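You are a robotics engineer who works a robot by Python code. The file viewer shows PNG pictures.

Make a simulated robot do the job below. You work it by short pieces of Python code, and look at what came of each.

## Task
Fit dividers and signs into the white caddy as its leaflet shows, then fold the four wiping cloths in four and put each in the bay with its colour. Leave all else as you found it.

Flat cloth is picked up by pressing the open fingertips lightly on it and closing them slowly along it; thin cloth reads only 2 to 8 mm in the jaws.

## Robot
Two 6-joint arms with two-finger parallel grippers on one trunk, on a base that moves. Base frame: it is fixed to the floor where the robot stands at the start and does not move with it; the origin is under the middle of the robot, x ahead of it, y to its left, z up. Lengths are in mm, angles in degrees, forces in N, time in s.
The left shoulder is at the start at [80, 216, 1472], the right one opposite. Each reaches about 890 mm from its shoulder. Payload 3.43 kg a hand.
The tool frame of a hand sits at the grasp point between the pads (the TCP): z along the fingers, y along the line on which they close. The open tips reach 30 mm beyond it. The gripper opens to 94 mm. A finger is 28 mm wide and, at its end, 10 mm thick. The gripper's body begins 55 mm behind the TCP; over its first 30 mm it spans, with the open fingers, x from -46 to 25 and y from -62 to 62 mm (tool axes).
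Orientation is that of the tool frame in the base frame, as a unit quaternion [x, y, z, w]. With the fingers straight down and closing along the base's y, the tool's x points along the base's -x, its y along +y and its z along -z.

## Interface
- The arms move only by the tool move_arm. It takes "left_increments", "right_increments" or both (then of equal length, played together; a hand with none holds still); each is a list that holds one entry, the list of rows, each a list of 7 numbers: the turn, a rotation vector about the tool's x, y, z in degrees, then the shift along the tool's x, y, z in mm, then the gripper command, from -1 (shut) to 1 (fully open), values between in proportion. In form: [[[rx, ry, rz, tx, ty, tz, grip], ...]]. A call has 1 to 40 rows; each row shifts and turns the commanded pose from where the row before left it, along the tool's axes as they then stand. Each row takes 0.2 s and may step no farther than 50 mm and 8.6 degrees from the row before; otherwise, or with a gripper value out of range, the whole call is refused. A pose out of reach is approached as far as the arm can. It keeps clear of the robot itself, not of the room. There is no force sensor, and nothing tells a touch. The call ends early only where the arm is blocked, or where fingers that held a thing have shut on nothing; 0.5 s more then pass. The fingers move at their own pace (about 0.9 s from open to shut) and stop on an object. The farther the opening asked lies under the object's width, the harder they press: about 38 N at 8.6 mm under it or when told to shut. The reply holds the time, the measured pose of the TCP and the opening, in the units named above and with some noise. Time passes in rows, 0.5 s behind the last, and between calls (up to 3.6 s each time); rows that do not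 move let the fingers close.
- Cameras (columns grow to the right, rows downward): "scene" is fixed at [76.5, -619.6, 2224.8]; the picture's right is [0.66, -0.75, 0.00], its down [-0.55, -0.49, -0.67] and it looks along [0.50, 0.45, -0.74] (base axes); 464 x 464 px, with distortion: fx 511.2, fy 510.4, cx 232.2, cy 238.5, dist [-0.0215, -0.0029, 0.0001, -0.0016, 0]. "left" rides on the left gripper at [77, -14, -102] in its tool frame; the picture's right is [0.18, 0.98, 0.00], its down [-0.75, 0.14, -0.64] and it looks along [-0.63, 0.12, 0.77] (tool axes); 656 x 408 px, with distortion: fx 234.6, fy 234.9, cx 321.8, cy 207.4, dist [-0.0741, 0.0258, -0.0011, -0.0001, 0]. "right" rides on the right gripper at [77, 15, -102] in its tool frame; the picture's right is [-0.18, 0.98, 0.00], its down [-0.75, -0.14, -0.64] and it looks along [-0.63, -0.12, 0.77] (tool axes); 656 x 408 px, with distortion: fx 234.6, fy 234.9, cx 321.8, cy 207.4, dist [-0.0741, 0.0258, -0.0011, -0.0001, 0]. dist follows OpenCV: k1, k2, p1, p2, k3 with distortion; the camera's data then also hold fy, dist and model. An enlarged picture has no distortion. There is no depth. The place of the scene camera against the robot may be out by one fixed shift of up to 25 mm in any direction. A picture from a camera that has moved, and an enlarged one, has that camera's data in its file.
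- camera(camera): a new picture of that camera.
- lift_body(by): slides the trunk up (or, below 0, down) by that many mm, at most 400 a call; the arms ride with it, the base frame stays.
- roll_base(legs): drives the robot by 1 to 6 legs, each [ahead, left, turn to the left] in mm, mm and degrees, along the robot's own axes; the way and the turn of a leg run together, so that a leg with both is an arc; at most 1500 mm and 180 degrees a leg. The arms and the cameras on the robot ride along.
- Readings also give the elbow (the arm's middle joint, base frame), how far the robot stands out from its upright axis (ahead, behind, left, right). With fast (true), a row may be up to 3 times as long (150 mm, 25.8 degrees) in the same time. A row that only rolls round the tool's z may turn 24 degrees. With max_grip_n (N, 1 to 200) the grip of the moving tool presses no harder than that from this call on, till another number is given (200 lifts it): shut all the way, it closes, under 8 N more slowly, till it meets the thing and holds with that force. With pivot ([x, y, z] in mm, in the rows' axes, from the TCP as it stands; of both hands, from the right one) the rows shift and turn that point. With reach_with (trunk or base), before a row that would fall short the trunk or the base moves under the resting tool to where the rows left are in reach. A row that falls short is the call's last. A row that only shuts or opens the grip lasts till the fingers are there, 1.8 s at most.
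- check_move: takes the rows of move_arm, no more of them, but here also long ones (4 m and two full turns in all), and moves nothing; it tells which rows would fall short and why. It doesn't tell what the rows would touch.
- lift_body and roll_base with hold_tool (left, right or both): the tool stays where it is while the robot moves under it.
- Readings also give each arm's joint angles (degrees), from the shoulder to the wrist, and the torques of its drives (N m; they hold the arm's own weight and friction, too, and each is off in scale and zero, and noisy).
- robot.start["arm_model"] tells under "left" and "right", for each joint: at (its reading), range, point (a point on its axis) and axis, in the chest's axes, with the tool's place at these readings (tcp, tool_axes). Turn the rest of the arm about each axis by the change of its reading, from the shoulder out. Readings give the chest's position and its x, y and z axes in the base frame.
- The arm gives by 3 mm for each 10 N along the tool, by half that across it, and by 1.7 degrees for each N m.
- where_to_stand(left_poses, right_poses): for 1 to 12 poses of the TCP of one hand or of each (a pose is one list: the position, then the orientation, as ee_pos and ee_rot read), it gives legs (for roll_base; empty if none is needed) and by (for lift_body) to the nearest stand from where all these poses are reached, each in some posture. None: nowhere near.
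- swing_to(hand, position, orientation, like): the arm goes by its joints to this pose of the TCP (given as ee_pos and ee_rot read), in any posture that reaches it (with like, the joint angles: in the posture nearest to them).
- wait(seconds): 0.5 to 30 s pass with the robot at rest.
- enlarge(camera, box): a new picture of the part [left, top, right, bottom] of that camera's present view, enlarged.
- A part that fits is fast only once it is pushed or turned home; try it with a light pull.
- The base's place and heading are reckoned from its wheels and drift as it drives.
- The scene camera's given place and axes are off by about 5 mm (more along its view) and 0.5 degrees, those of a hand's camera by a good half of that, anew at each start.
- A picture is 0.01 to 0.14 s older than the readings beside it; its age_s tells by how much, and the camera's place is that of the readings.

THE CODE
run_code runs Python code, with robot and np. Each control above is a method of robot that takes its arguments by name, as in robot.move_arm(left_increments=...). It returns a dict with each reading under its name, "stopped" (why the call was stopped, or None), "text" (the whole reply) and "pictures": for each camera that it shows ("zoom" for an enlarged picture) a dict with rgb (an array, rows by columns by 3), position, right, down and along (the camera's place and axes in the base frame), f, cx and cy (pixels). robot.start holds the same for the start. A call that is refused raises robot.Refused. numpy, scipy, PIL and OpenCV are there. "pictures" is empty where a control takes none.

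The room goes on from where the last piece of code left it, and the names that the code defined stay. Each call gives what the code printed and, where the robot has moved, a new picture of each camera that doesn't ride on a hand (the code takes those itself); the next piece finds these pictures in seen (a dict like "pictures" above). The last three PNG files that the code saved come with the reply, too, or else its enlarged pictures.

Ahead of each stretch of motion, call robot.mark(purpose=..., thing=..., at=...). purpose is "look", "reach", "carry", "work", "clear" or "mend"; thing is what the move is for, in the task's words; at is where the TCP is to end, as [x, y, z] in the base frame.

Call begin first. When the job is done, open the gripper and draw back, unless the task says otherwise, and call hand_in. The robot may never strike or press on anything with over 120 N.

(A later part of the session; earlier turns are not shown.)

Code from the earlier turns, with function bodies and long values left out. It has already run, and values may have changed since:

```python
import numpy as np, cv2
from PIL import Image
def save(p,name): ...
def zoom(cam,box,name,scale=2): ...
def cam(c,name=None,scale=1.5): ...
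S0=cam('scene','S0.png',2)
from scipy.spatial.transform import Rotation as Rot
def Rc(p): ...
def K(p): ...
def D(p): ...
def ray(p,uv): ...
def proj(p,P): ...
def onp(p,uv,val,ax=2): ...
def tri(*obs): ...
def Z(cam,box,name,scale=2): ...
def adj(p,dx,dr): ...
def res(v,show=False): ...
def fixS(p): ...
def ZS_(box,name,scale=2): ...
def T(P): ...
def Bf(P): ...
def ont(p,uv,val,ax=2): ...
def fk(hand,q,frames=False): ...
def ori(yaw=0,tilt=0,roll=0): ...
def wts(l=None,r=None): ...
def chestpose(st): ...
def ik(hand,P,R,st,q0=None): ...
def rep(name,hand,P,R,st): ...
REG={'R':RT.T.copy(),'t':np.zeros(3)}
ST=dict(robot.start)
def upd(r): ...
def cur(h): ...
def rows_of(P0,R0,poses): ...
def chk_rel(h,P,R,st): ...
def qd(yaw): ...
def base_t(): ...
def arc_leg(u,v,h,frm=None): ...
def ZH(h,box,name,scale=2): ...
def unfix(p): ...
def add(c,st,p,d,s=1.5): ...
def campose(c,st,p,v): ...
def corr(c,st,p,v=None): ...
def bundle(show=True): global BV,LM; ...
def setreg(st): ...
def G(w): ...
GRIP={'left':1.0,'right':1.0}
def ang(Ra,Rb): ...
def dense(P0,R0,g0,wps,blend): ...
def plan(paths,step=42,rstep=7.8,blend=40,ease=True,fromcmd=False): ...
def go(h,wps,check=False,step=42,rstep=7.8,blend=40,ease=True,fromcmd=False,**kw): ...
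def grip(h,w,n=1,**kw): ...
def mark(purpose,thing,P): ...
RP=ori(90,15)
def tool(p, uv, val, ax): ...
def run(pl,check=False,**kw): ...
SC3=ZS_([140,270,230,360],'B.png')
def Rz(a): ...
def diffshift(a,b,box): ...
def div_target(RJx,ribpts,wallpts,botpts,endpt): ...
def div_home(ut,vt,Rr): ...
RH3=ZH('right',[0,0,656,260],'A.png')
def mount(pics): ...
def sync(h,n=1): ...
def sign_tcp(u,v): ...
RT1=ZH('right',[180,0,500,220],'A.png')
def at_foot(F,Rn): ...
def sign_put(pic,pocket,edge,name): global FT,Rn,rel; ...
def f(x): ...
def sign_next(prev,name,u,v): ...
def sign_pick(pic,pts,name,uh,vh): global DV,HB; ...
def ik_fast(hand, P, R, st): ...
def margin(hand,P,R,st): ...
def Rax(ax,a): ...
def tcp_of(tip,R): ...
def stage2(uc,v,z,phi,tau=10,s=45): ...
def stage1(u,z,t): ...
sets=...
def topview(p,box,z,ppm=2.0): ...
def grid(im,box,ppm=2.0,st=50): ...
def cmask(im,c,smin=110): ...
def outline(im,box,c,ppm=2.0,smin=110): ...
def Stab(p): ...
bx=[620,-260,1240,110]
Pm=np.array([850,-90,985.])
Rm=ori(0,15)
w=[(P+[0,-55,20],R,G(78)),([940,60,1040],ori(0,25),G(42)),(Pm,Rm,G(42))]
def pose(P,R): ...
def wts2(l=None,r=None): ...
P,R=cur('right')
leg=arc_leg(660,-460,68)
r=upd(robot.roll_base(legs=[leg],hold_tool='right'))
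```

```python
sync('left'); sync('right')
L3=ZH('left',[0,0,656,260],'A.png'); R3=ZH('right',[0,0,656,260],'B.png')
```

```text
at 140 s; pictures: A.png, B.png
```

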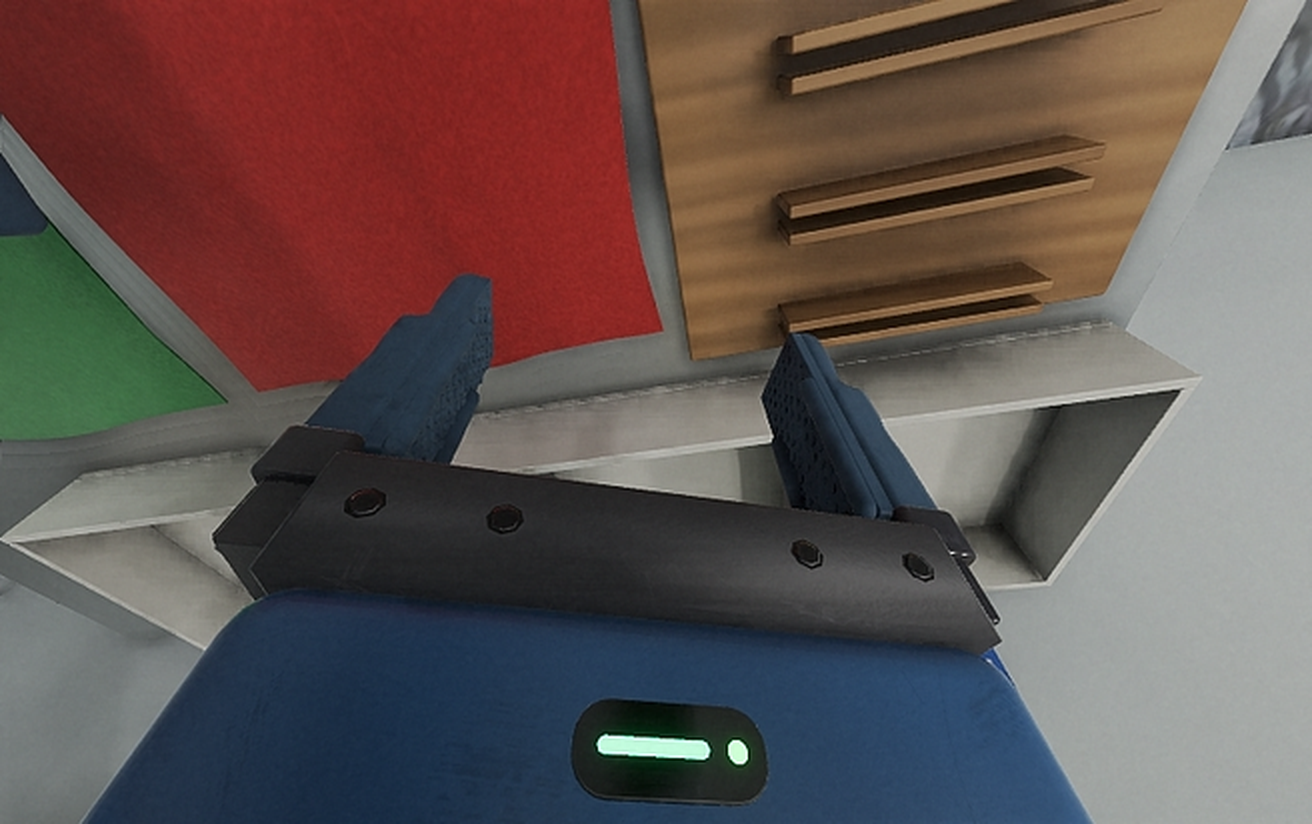

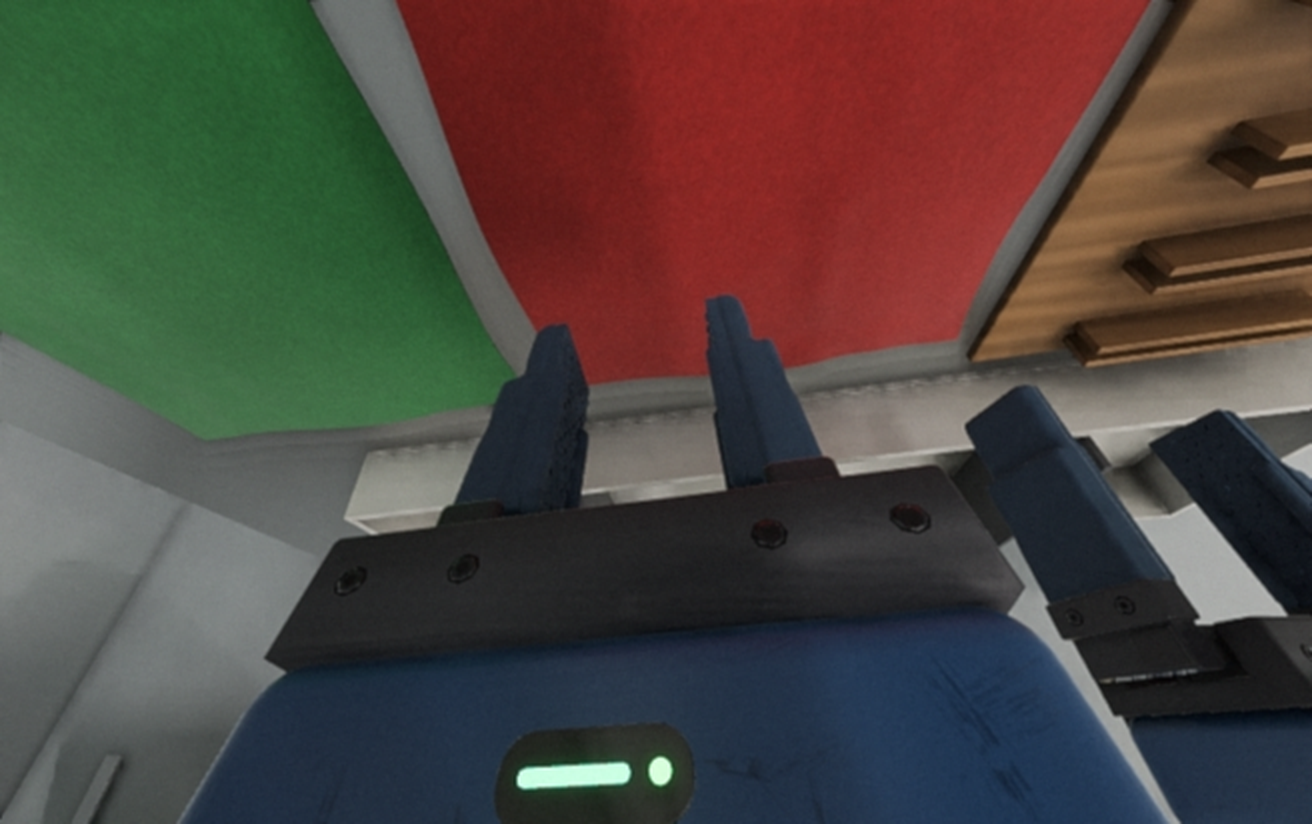

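```python
NST=3; STN=2
add('L',2,L3,dict(r1=(662,331),r2=(258,391),g1=(227,402),cfn=(1201,377),cfnb=(1112,322),cbn_in=(1043,580)),2)
add('R',2,R3,dict(r1=(958,340),cff=(345,517),g2=(207,440)),2)
add('R',1,RH3,dict(cff=(134,216)),2); add('S',0,S0,dict(cff=(567/2,453/2),g2=(622/2,458/2)),.6)
add('R',1,RT1,dict(r1=(457,636)),2.5)
bundle(show=False); print(BV.round(2)); print({k:LM[k] for k in('r1','r2','g1','g2','cfn','cff','s1fa','h2f')})
setreg(2); print(base_t(),cur('left')[0],cur('right')[0])
print(tool(L3,(490,279),30,2),tool(L3,(793,334),30,2))
def Htab(p): return corr(p['hand'][0].upper(),STN,p)
ims=[topview(Htab(p),bx,901) for p in (L3,R3)]
Image.fromarray(np.vstack([grid(i,bx)[:520] for i in ims])).save('A.png')
```

```text
[  8.9 -10.3  -4.3   0.1   0.1  -0.1   1.8   0.4   0.3  -0.    0.1  -0.2   0.5   0.    1.5   0.1   0.1  -0.   -2.4   6.6  -0.5   0.8  -5.3   7.3
  -0.1   0.5]
{'r1': array([659.2,  48.9, 900.9]), 'r2': array([915.2,  40.6, 903.6]), 'g1': array([941.6,  45.4, 902.7]), 'g2': array([1198.5,   38.8,  902.5]), 'cfn': array([415.4,  88.3, 959.3]), 'cff': array([1099.1,   85.6,  957.1]), 's1fa': array([583. , 104.2, 954.6]), 'h2f': array([708. , 282.2, 973.5])}
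(np.float64(655.031697909325), np.float64(-460.52402632626126), np.float64(68.41357469328871)) [ 661.1   -1.  1029.7] [ 846.2  -88.8 1026.7]
[ 14.6 -49.8  30. ] [14.1 47.3 30. ]
at 140 s; pictures: A.png
```

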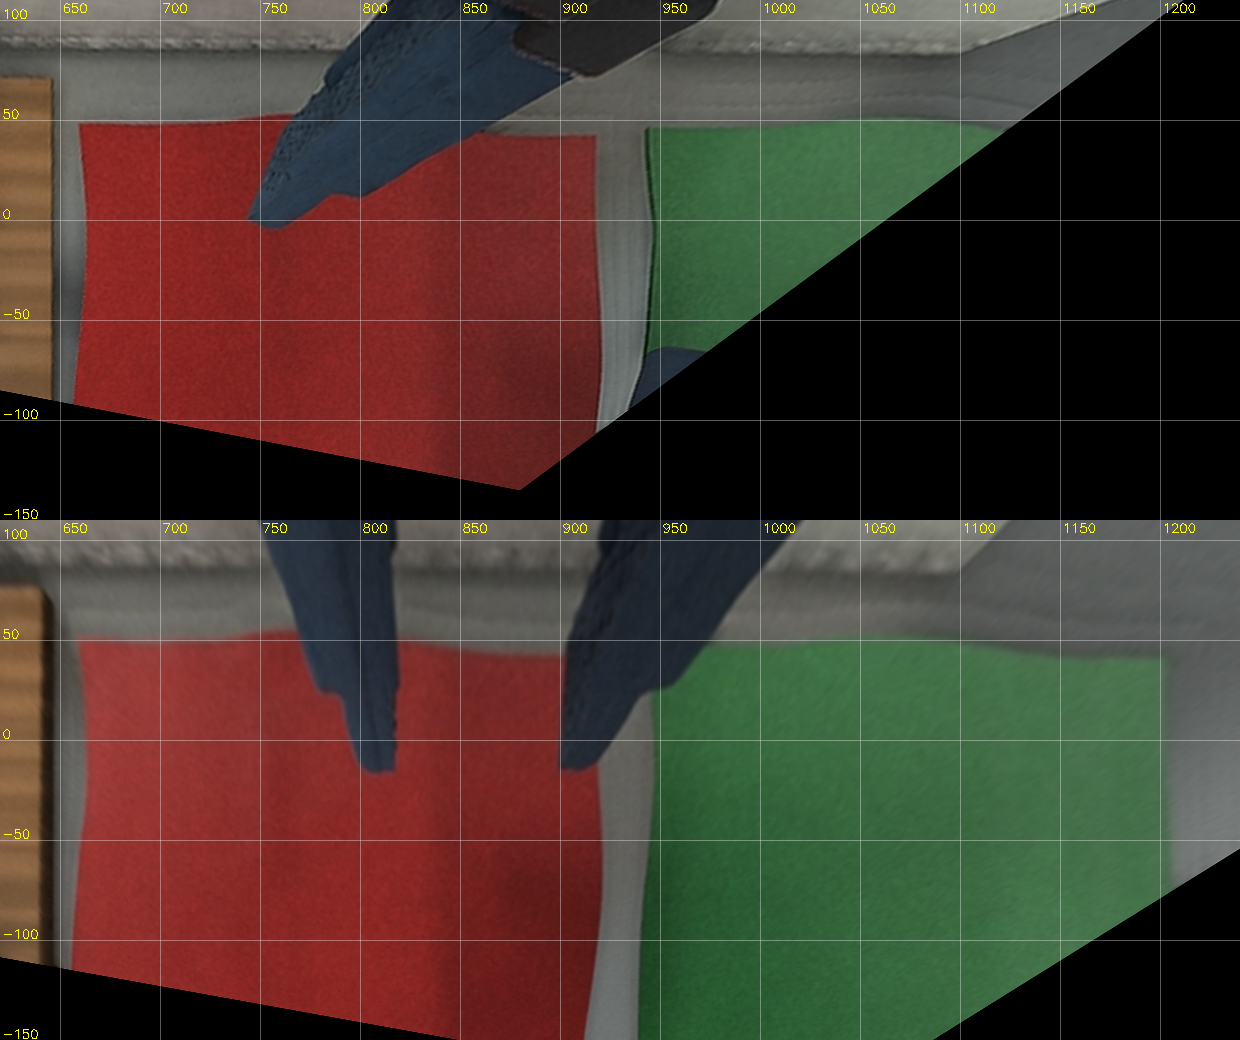

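```python
Rv=ori(-2,0)
def two(wl,wr,check=False,**kw):
    pk={k:kw.pop(k) for k in('step','rstep','blend','ease','fromcmd') if k in kw}
    return run(plan({'left':wl,'right':wr},**pk),check,**kw)
def ok2(wl,wr,**pk):
    pl=plan({'left':wl,'right':wr},**pk); t=robot.check_move(**{h+'_increments':[rows_of(*v)[:40]] for h,v in pl.items()})['text']; print(len(pl['left'][2]),t); return 'would fall short' not in t
A_=np.array([788.5,31,0]);B_=np.array([780.5,-187,0])
wl=[(A_+[0,0,965],Rv,G(42)),(A_+[0,0,936],Rv,G(42))]; wr=[(B_+[0,0,965],Rv,G(42)),(B_+[0,0,936],Rv,G(42))]
assert ok2(wl,wr,step=35,blend=20)
mark('reach','red cloth',B_+[0,0,930])
two(wl,wr,step=35,blend=20)
sync('left');sync('right'); print(ST['left_joint torques'],ST['right_joint torques'])
two([(A_+[0,0,929],Rv)],[(B_+[0,0,929],Rv)],step=4); print(ST['left_joint torques'],ST['right_joint torques'])
sync('left');sync('right'); print(cur('left')[0],cur('right')[0])
ZH('left',[160,0,500,240],'A.png'); ZH('right',[160,0,500,240],'B.png');
```

```text
6 every row is in reach
t=141.2 left n=6 at [789.81  32.34 936.19] err [1.31 1.34 0.19] rot [ 0.08 -0.08 -0.25] w 41.4 chest 1501.9
t=141.2 right n=6 at [ 781.07 -186.02  935.89] err [ 0.57  0.98 -0.11] rot [0.24 0.08 0.23] w 42.2 chest 1501.9
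[0.17, 18.03, -0.25, 8.35, 0.14, 0.02, -0.02] [0.52, 6.26, -0.46, 8.05, 0.17, -0.09, -0.06]
t=142.1 left n=3 at [789.94  31.75 931.59] err [1.44 0.75 2.59] rot [ 0.41 -0.08  0.23] w 41.4 chest 1502.0
t=142.1 right n=3 at [ 780.21 -186.76  931.69] err [-0.29  0.24  2.69] rot [ 0.    0.   -0.42] w 42.2 chest 1502.0
[-0.21, 16.96, -0.09, 6.57, 0.08, -0.05, 0.02] [-0.75, 4.62, -0.23, 6.16, 0.14, -0.15, 0.03]
[789.1  30.4 931.4] [ 780.  -187.   931.6]
at 142 s; pictures: scene, A.png, B.png
```

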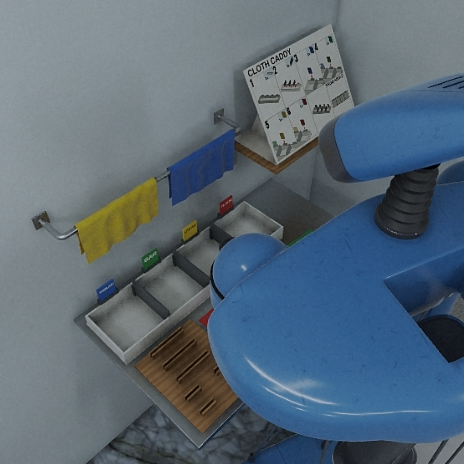

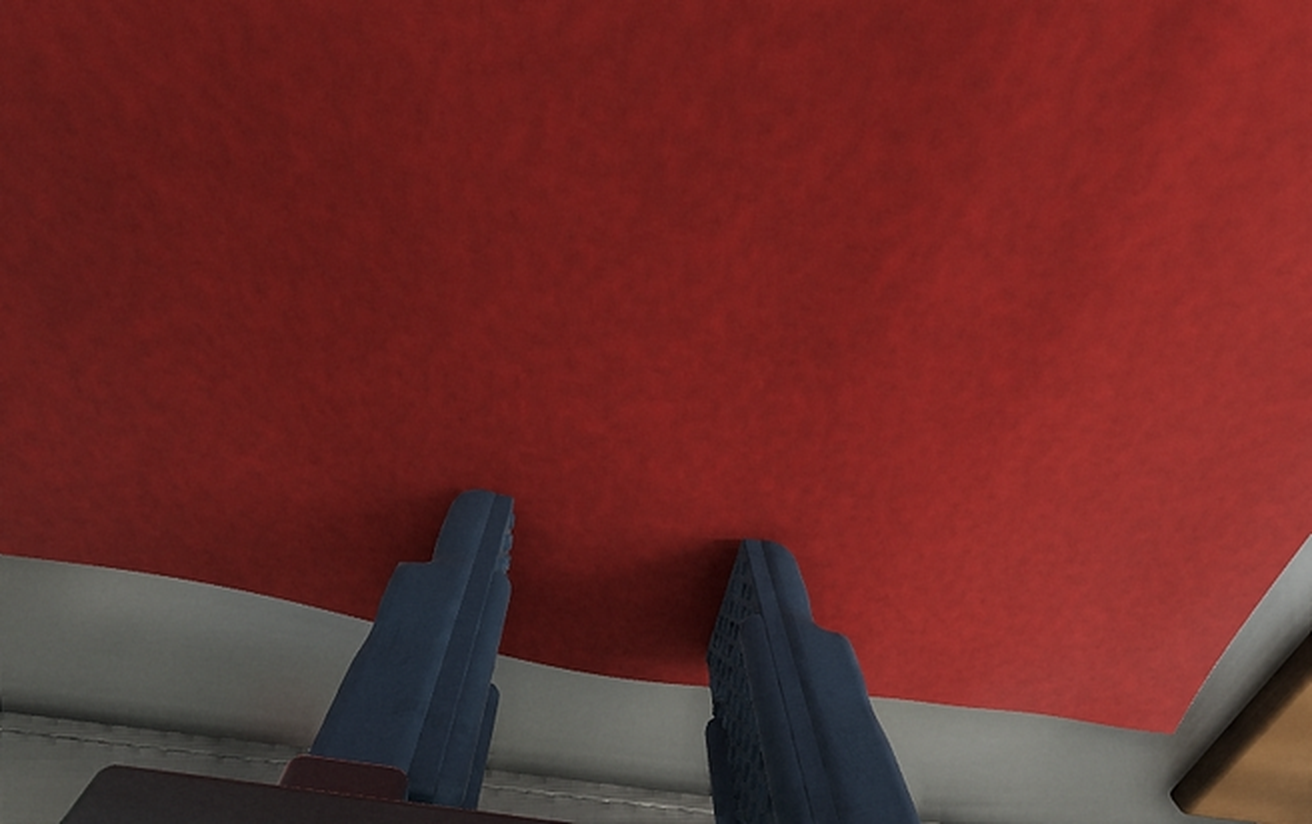

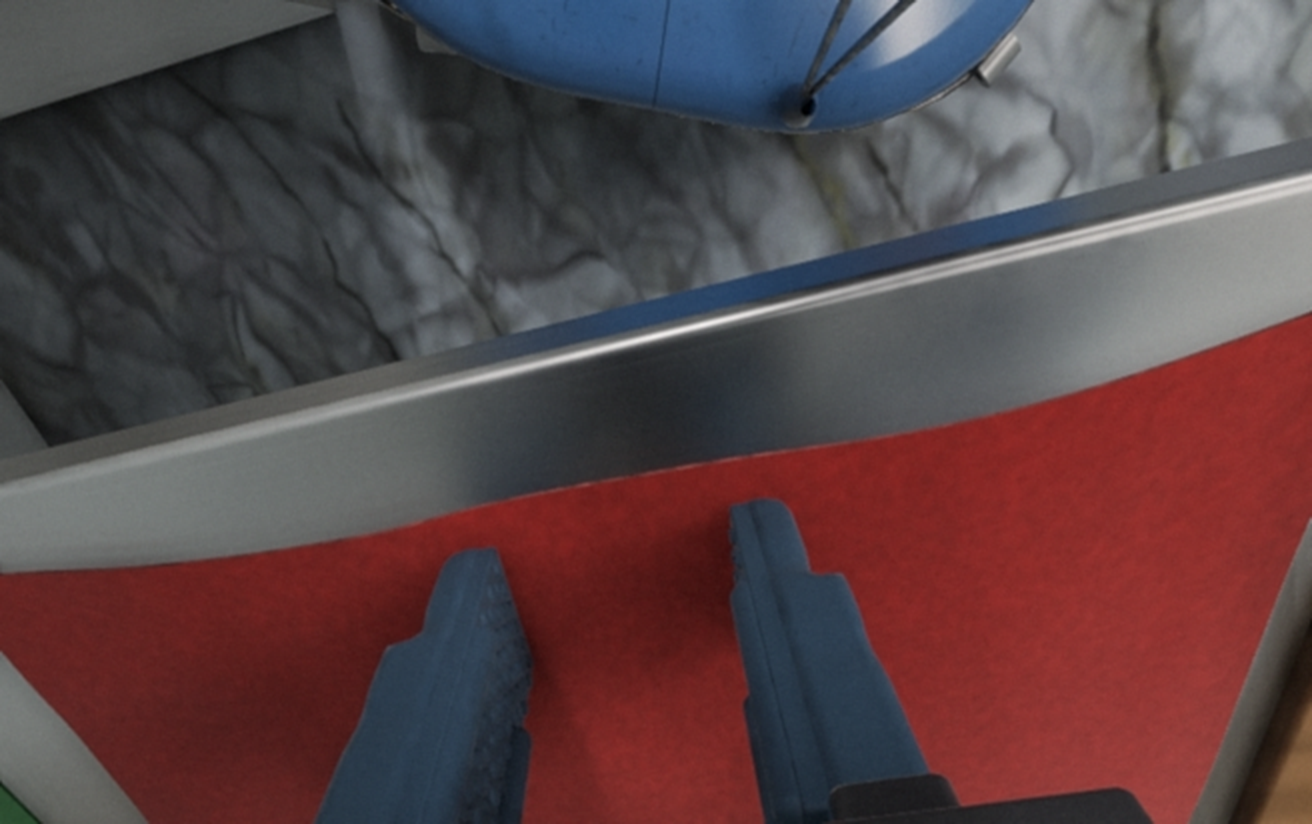

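```python
def pinch(hands,w0,**kw):
    ws=list(np.arange(w0-5,5,-5))+[0,0]
    rows=[[0,0,0,0,0,0.02*(-1)**i,G(w)] for i,w in enumerate(ws)]
    r=upd(robot.move_arm(**{h+'_increments':[rows] for h in hands},**kw))
    for h in hands: GRIP[h]=-1.0; print(f"t={ST['clock']}",h,'w',ST[h+'_width'],cur(h)[0],r['stopped'])
mark('work','red cloth',B_+[0,0,930])
pinch(['left','right'],42,max_grip_n=25)
ZH('left',[160,0,500,240],'A.png'); ZH('right',[160,0,500,240],'B.png');
```

```text
t=146.4 left w 2.6 [789.8  31.9 931.7] None
t=146.4 right w 2.2 [ 780.3 -187.   931.7] None
at 146 s; pictures: scene, A.png, B.png
```

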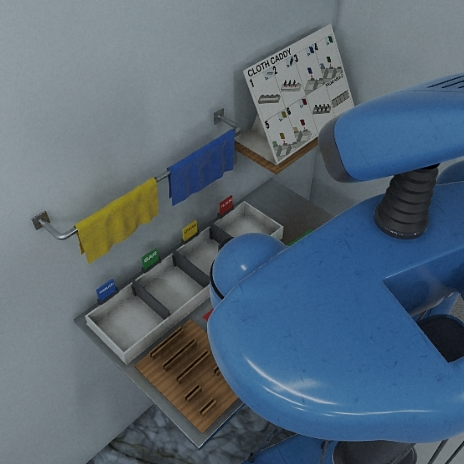

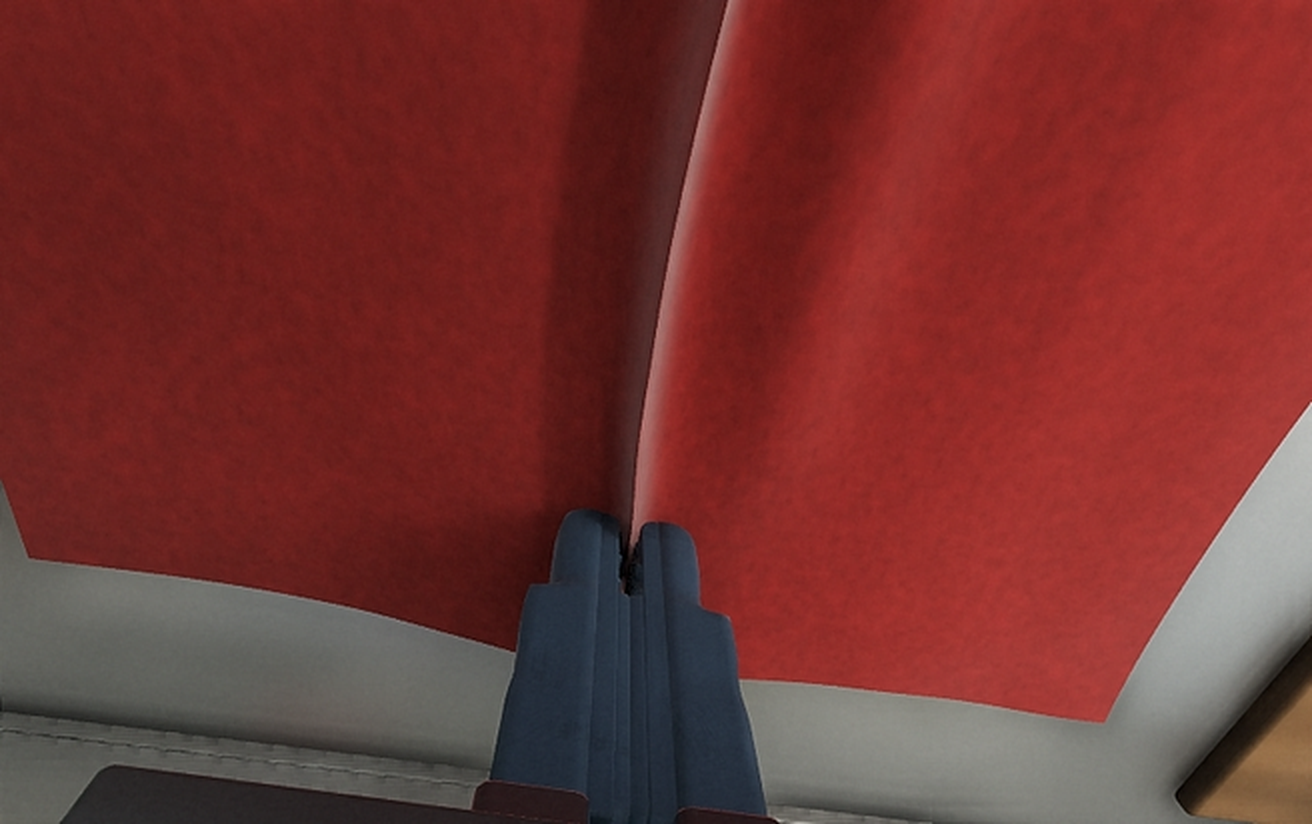

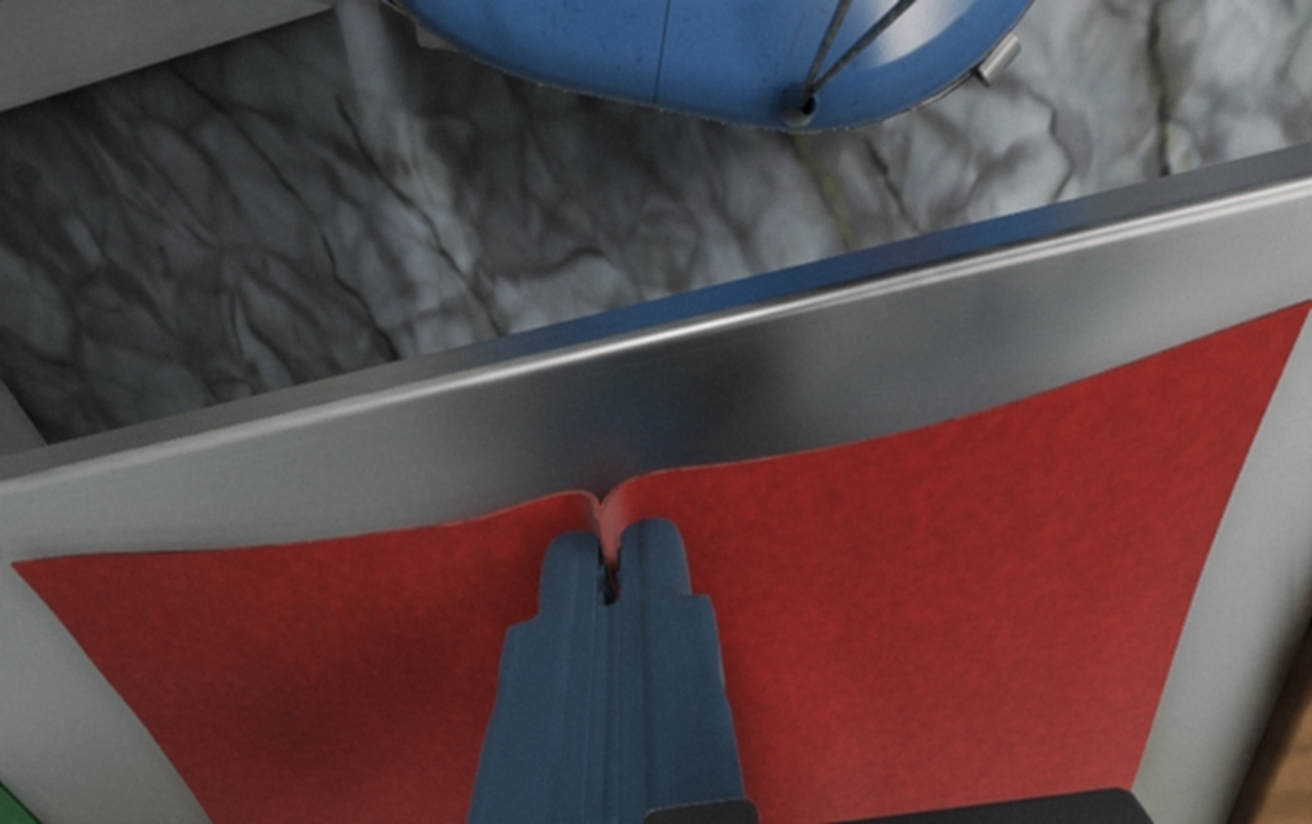

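```python
def stnow(): return (*base_t(),ST['chest position'][2])
def s1(u,z,t,roll=0,va=31,vb=-187,du=4):
    R=Rax([0,1,0],roll)@ori(-2,t); return (tcp_of([u+du,va,z],R),R),(tcp_of([u-du,vb,z],R),R)
seq=[s1(784.5,935,3),s1(760,1030,16)]
for a,b in seq: print(margin('left',*a,stnow()),margin('right',*b,stnow()))
wl=[a for a,b in seq]; wr=[b for a,b in seq]
assert ok2(wl,wr,step=22,fromcmd=True)
mark('work','red cloth',wr[-1][0]); two(wl,wr,step=22,fromcmd=True)
cam('left','A.png',2); cam('right','B.png',2);
```

```text
18.918583974691074 15.63359851590667
10.77546445456393 10.889051451405209
8 every row is in reach
t=148.5 left n=8 at [ 764.27   22.79 1059.09] err [0.56 0.05 0.26] rot [-0.22 -0.15  0.25] w 2.2 chest 1501.8
t=148.5 right n=8 at [ 755.68 -194.46 1059.19] err [-0.03  0.8   0.36] rot [-0.38 -0.11 -0.07] w 2.2 chest 1501.8
at 149 s; pictures: scene, A.png, B.png
```

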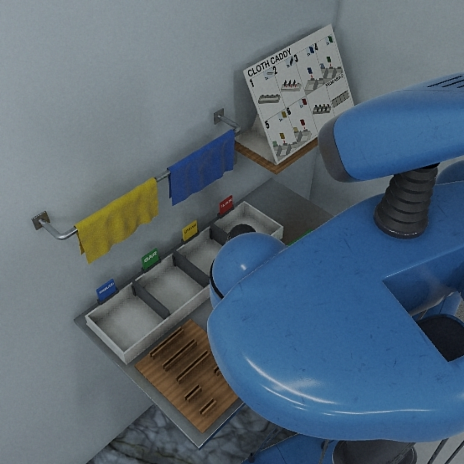

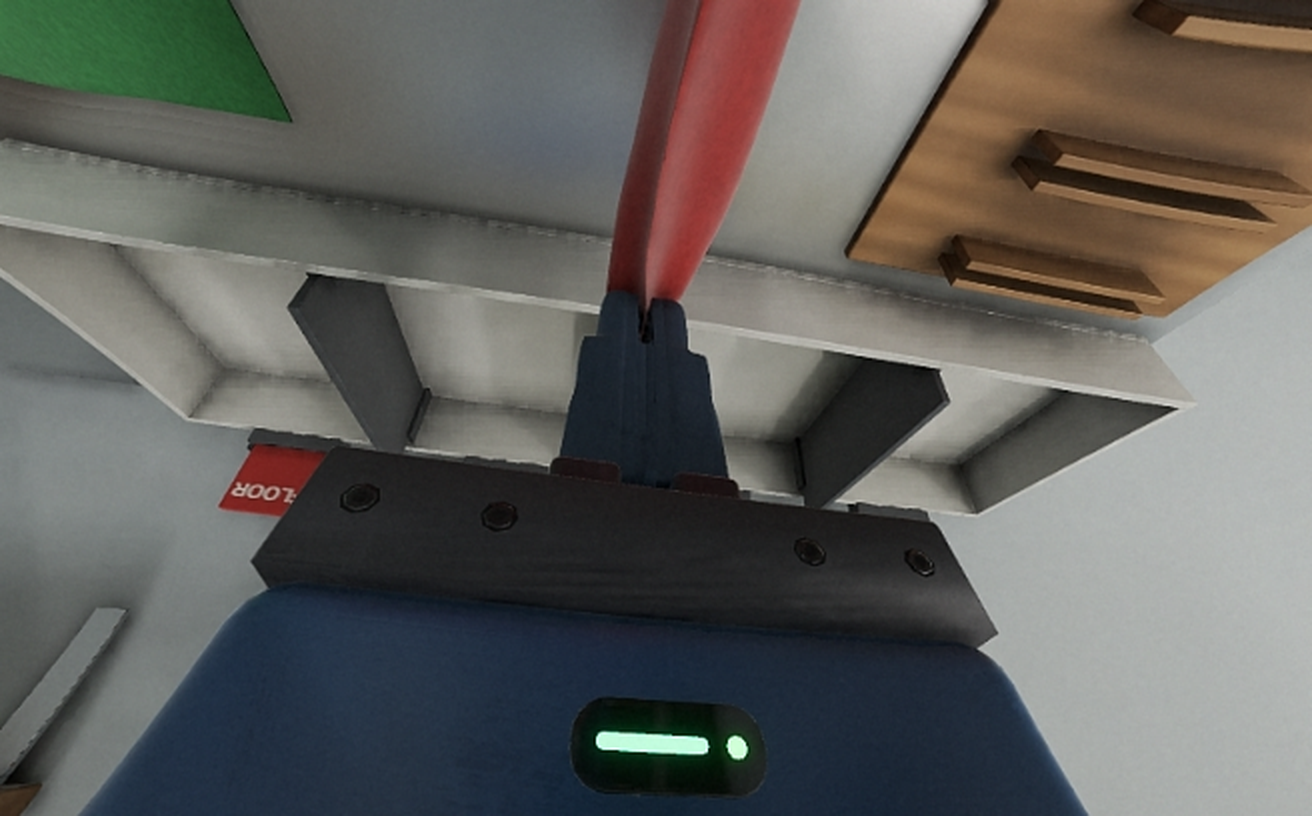

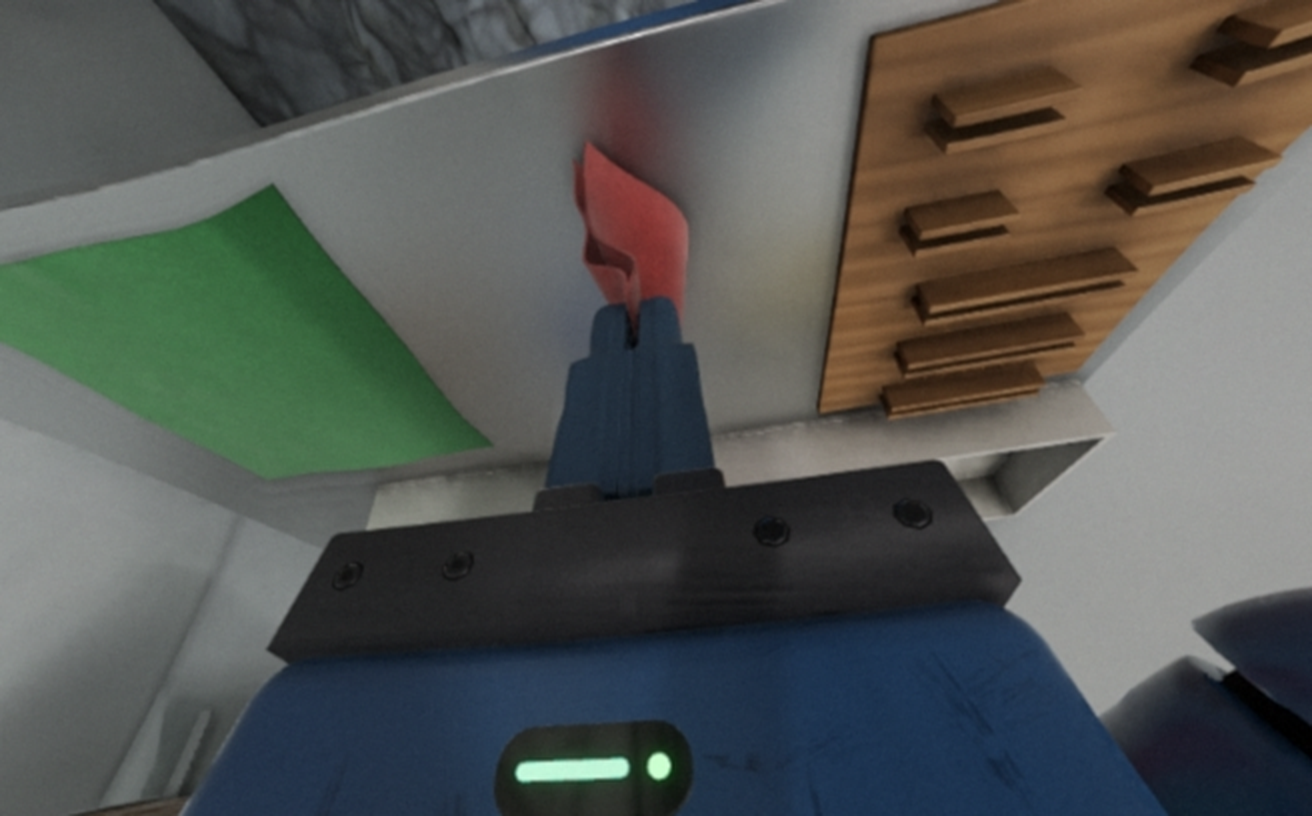

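```python
seq=[s1(748,1028,16,0),s1(790,1000,16,6),s1(845,945,14,14),s1(882,909,12,18)]
for a,b in seq: print(margin('left',*a,stnow()),margin('right',*b,stnow()))
wl=[a for a,b in seq]; wr=[b for a,b in seq]
assert ok2(wl,wr,step=16,fromcmd=True)
mark('work','red cloth',wr[-1][0]); two(wl,wr,step=16,fromcmd=True)
cam('left','A.png',2); cam('right','B.png',2);
```

```text
10.975945789918697 10.78136181470667
12.82776004785724 17.312562511113413
19.281043095888833 26.15892396590766
3.7714500638941786 28.95654280157008
13 every row is in reach
t=153.1 left n=13 at [896.38  26.14 937.09] err [1.52 1.37 0.12] rot [-0.31 -0.13  0.03] w 2.2 chest 1501.8
t=153.1 right n=13 at [ 887.42 -193.54  937.49] err [ 0.56 -0.3   0.52] rot [-0.07 -0.09 -0.5 ] w 2.2 chest 1501.8
at 153 s; pictures: scene, A.png, B.png
```

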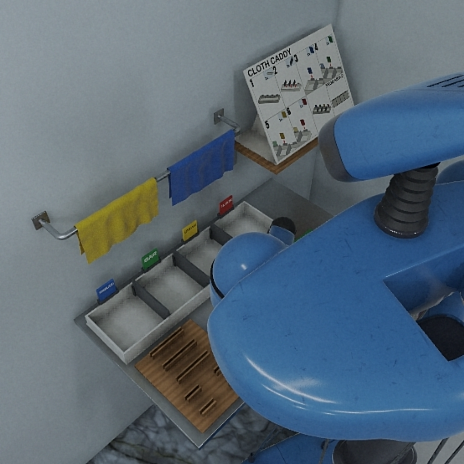

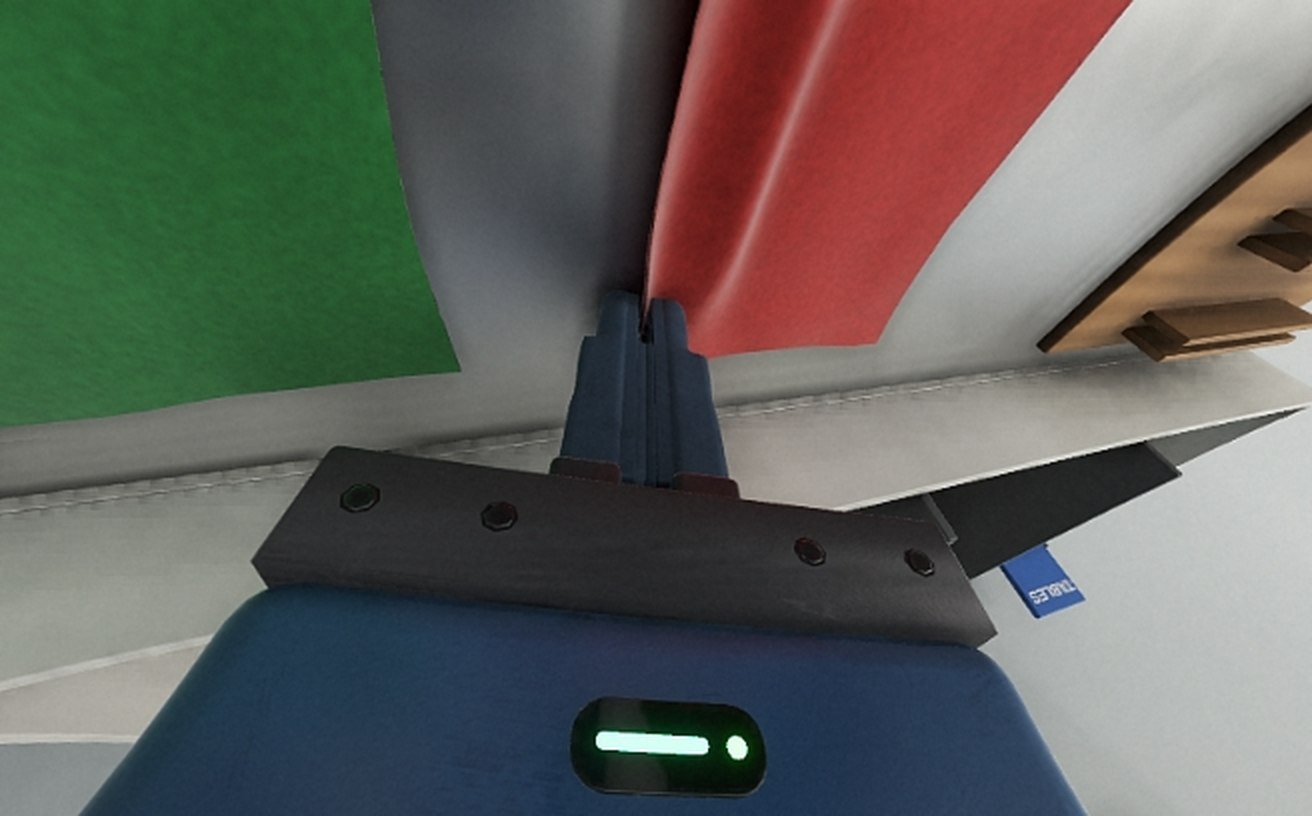

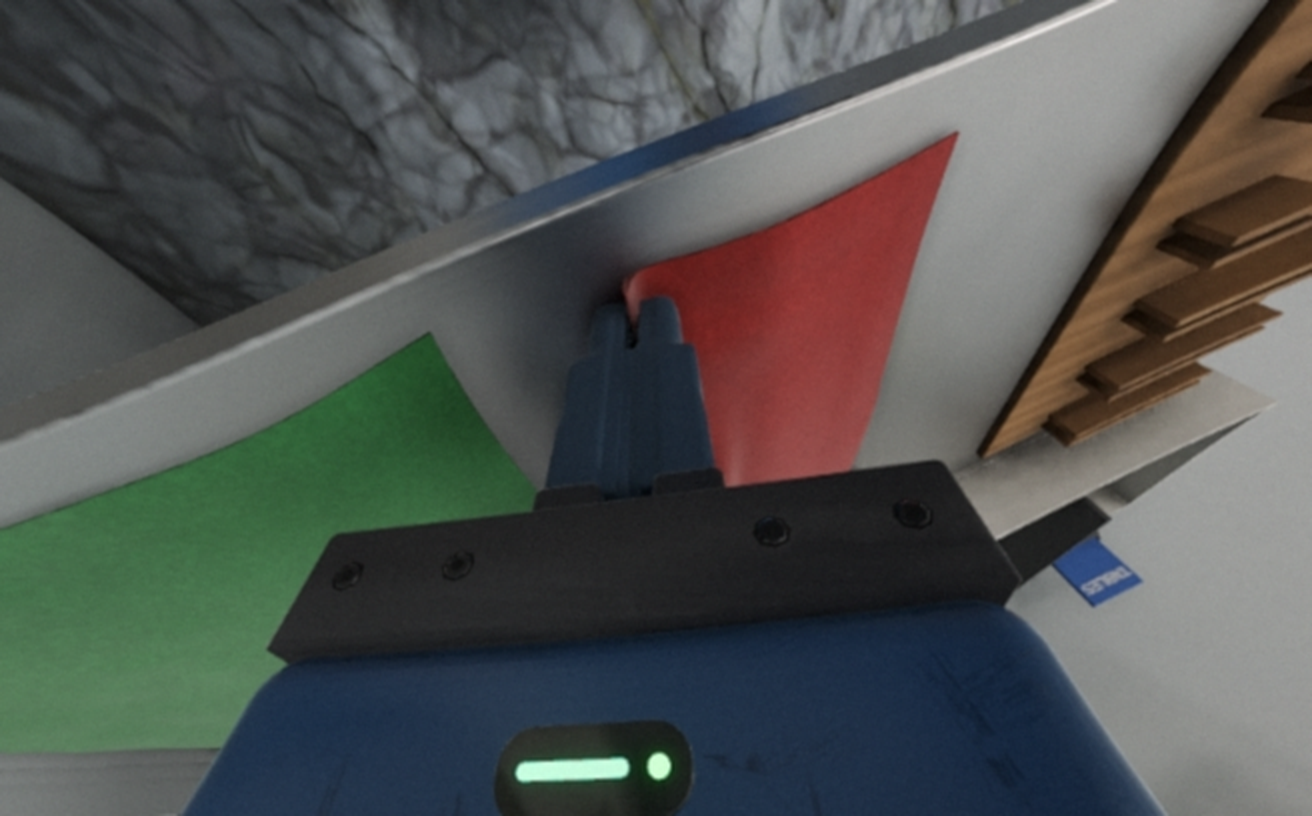

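```python
def s2(uc,v,z,phi=0,tau=10,s=46,psi=0):
    Q=Rz(psi)@Rax([1,0,0],phi); RL=Q@ori(-90,tau); RR=Q@ori(90,tau); d=Rz(psi)@[s,0,0]; c=np.array([uc,v,z],float)
    return (tcp_of(c-d,RL),RL),(tcp_of(c+d,RR),RR)
def wg(p,w): return (p[0],p[1],G(w))
GRIP['left']=GRIP['right']=G(28)
up=s1(885,950,12,14)
mid=((np.array([775,-5,1005.]),ori(-45,12)),(np.array([895,-150,1005.]),ori(45,12)))
for tau,s_ in ((10,46),(10,42),(8,46),(5,50),(12,38),(14,34)):
    e=s2(826,-80,950,0,tau,s_)
    print(tau,s_,end=' '); ok2([wg(up[0],28),wg(mid[0],44),wg(e[0],44)],[wg(up[1],28),wg(mid[1],44),wg(e[1],44)],fromcmd=True)
GRIP['left']=GRIP['right']=-1
```

```text
10 46 15 every row is in reach
10 42 15 every row is in reach
8 46 15 every row is in reach
5 50 15 every row is in reach
12 38 15 every row is in reach
14 34 15 every row is in reach
at 153 s; pictures: scene
```

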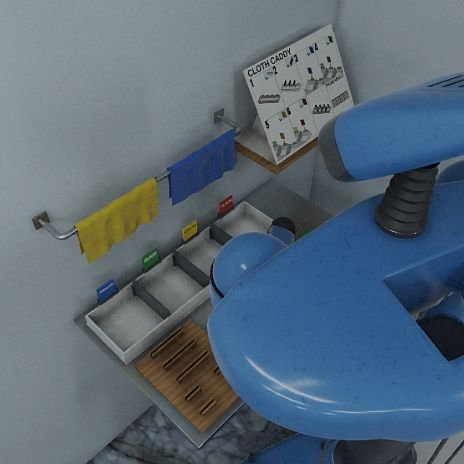

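```python
GRIP['left']=GRIP['right']=G(28)
for tau,s_ in ((0,15),(0,40),(0,50),(5,44)):
    e=s2(826,-80,950,0,tau,s_)
    print(tau,s_,end=' '); ok2([wg(up[0],28),wg(mid[0],44),wg(e[0],44)],[wg(up[1],28),wg(mid[1],44),wg(e[1],44)],fromcmd=True)
GRIP['left']=GRIP['right']=-1
qs=corr('S',0,SC3); Pt=np.array([598.2,45.1,1055.5])
def tl(uv,y):
    o,d=ray(qs,uv); o=RP.T@(o-Pt); d=RP.T@d; return o+d*(y-o[1])/d[1]
for hw in (14,17,20): print(hw,tl((353,283),hw),tl((276,228),-hw),tl((367,180),hw),tl((288,125),-hw),tl((422,155),hw))
```

```text
0 15 15 left hand would fall short: row 13, 14 (row 13: the arm would meet the other arm; short by 7.0 mm and 4.0 degrees; another posture of the arm reaches the last pose; with reach_with the robot looks for a place from which the rows are in reach)
right hand would fall short: row 14 (row 14: the arm would meet the other arm; short by 8.0 mm and 4.0 degrees; no clear posture reaches the last pose from here; it does with the base 71.0 mm ahead and 71.0 to the left; it does with the tool turned by [22.0, 20.0, 0.0] degrees about the base axes; with reach_with the robot looks for a place from which the rows are in reach)
0 40 15 every row is in reach
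0 50 15 every row is in reach
5 44 15 every row is in reach
14 [-43.9  14.  -61.4] [-45.1 -14.  -59.7] [-44.5  14.  -97.6] [-46.  -14.  -96.1] [-25.5  14.  -95.7]
17 [-47.2  17.  -65.6] [-42.  -17.  -55.6] [ -47.8   17.  -101.7] [-42.8 -17.  -92.2] [-28.9  17.  -99.8]
20 [-50.5  20.  -69.9] [-38.8 -20.  -51.5] [ -51.2   20.  -105.8] [-39.6 -20.  -88.2] [ -32.3   20.  -103.9]
at 153 s; pictures: scene
```

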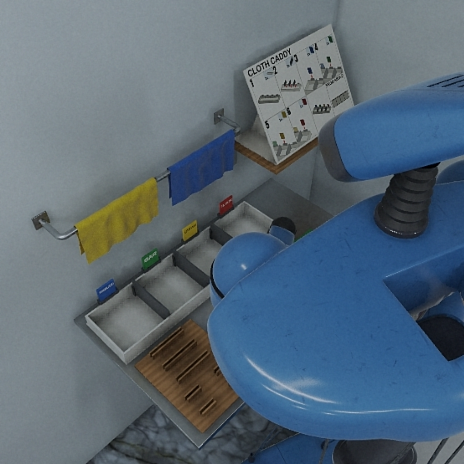

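```python
mark('clear','red cloth',up[1][0]); grip(['left','right'],26)
mark('reach','red cloth',[874,-80,932])
two([wg(up[0],26),wg(mid[0],50)],[wg(up[1],26),wg(mid[1],50)],fromcmd=True,blend=20)
sync('left');sync('right')
L4=ZH('left',[0,0,656,260],'A.png'); R4=ZH('right',[0,0,656,260],'B.png')
b2=[680,-250,1000,100]
def tops(ps,box,z,name='C.png',ppm=2.0):
    ims=[topview(Htab(p),box,z,ppm) for p in ps]; Image.fromarray(np.hstack([grid(i,box,ppm) for i in ims])).save(name); return ims
ims=tops([L4,R4],b2,903)
```

```text
t=153.9 left w 26.3 [895.6  26.2 937.6] None
t=153.9 right w 26.3 [ 886.8 -193.8  937.8] None
t=156.2 left n=9 at [ 775.81   -4.24 1005.69] err [0.81 0.76 0.69] rot [-0.16 -0.38  0.16] w 48.5 chest 1501.8
t=156.2 right n=9 at [ 895.25 -150.17 1005.89] err [ 0.25 -0.17  0.89] rot [-0.29 -0.19 -0.27] w 48.5 chest 1501.8
at 156 s; pictures: scene, A.png, B.png, C.png
```

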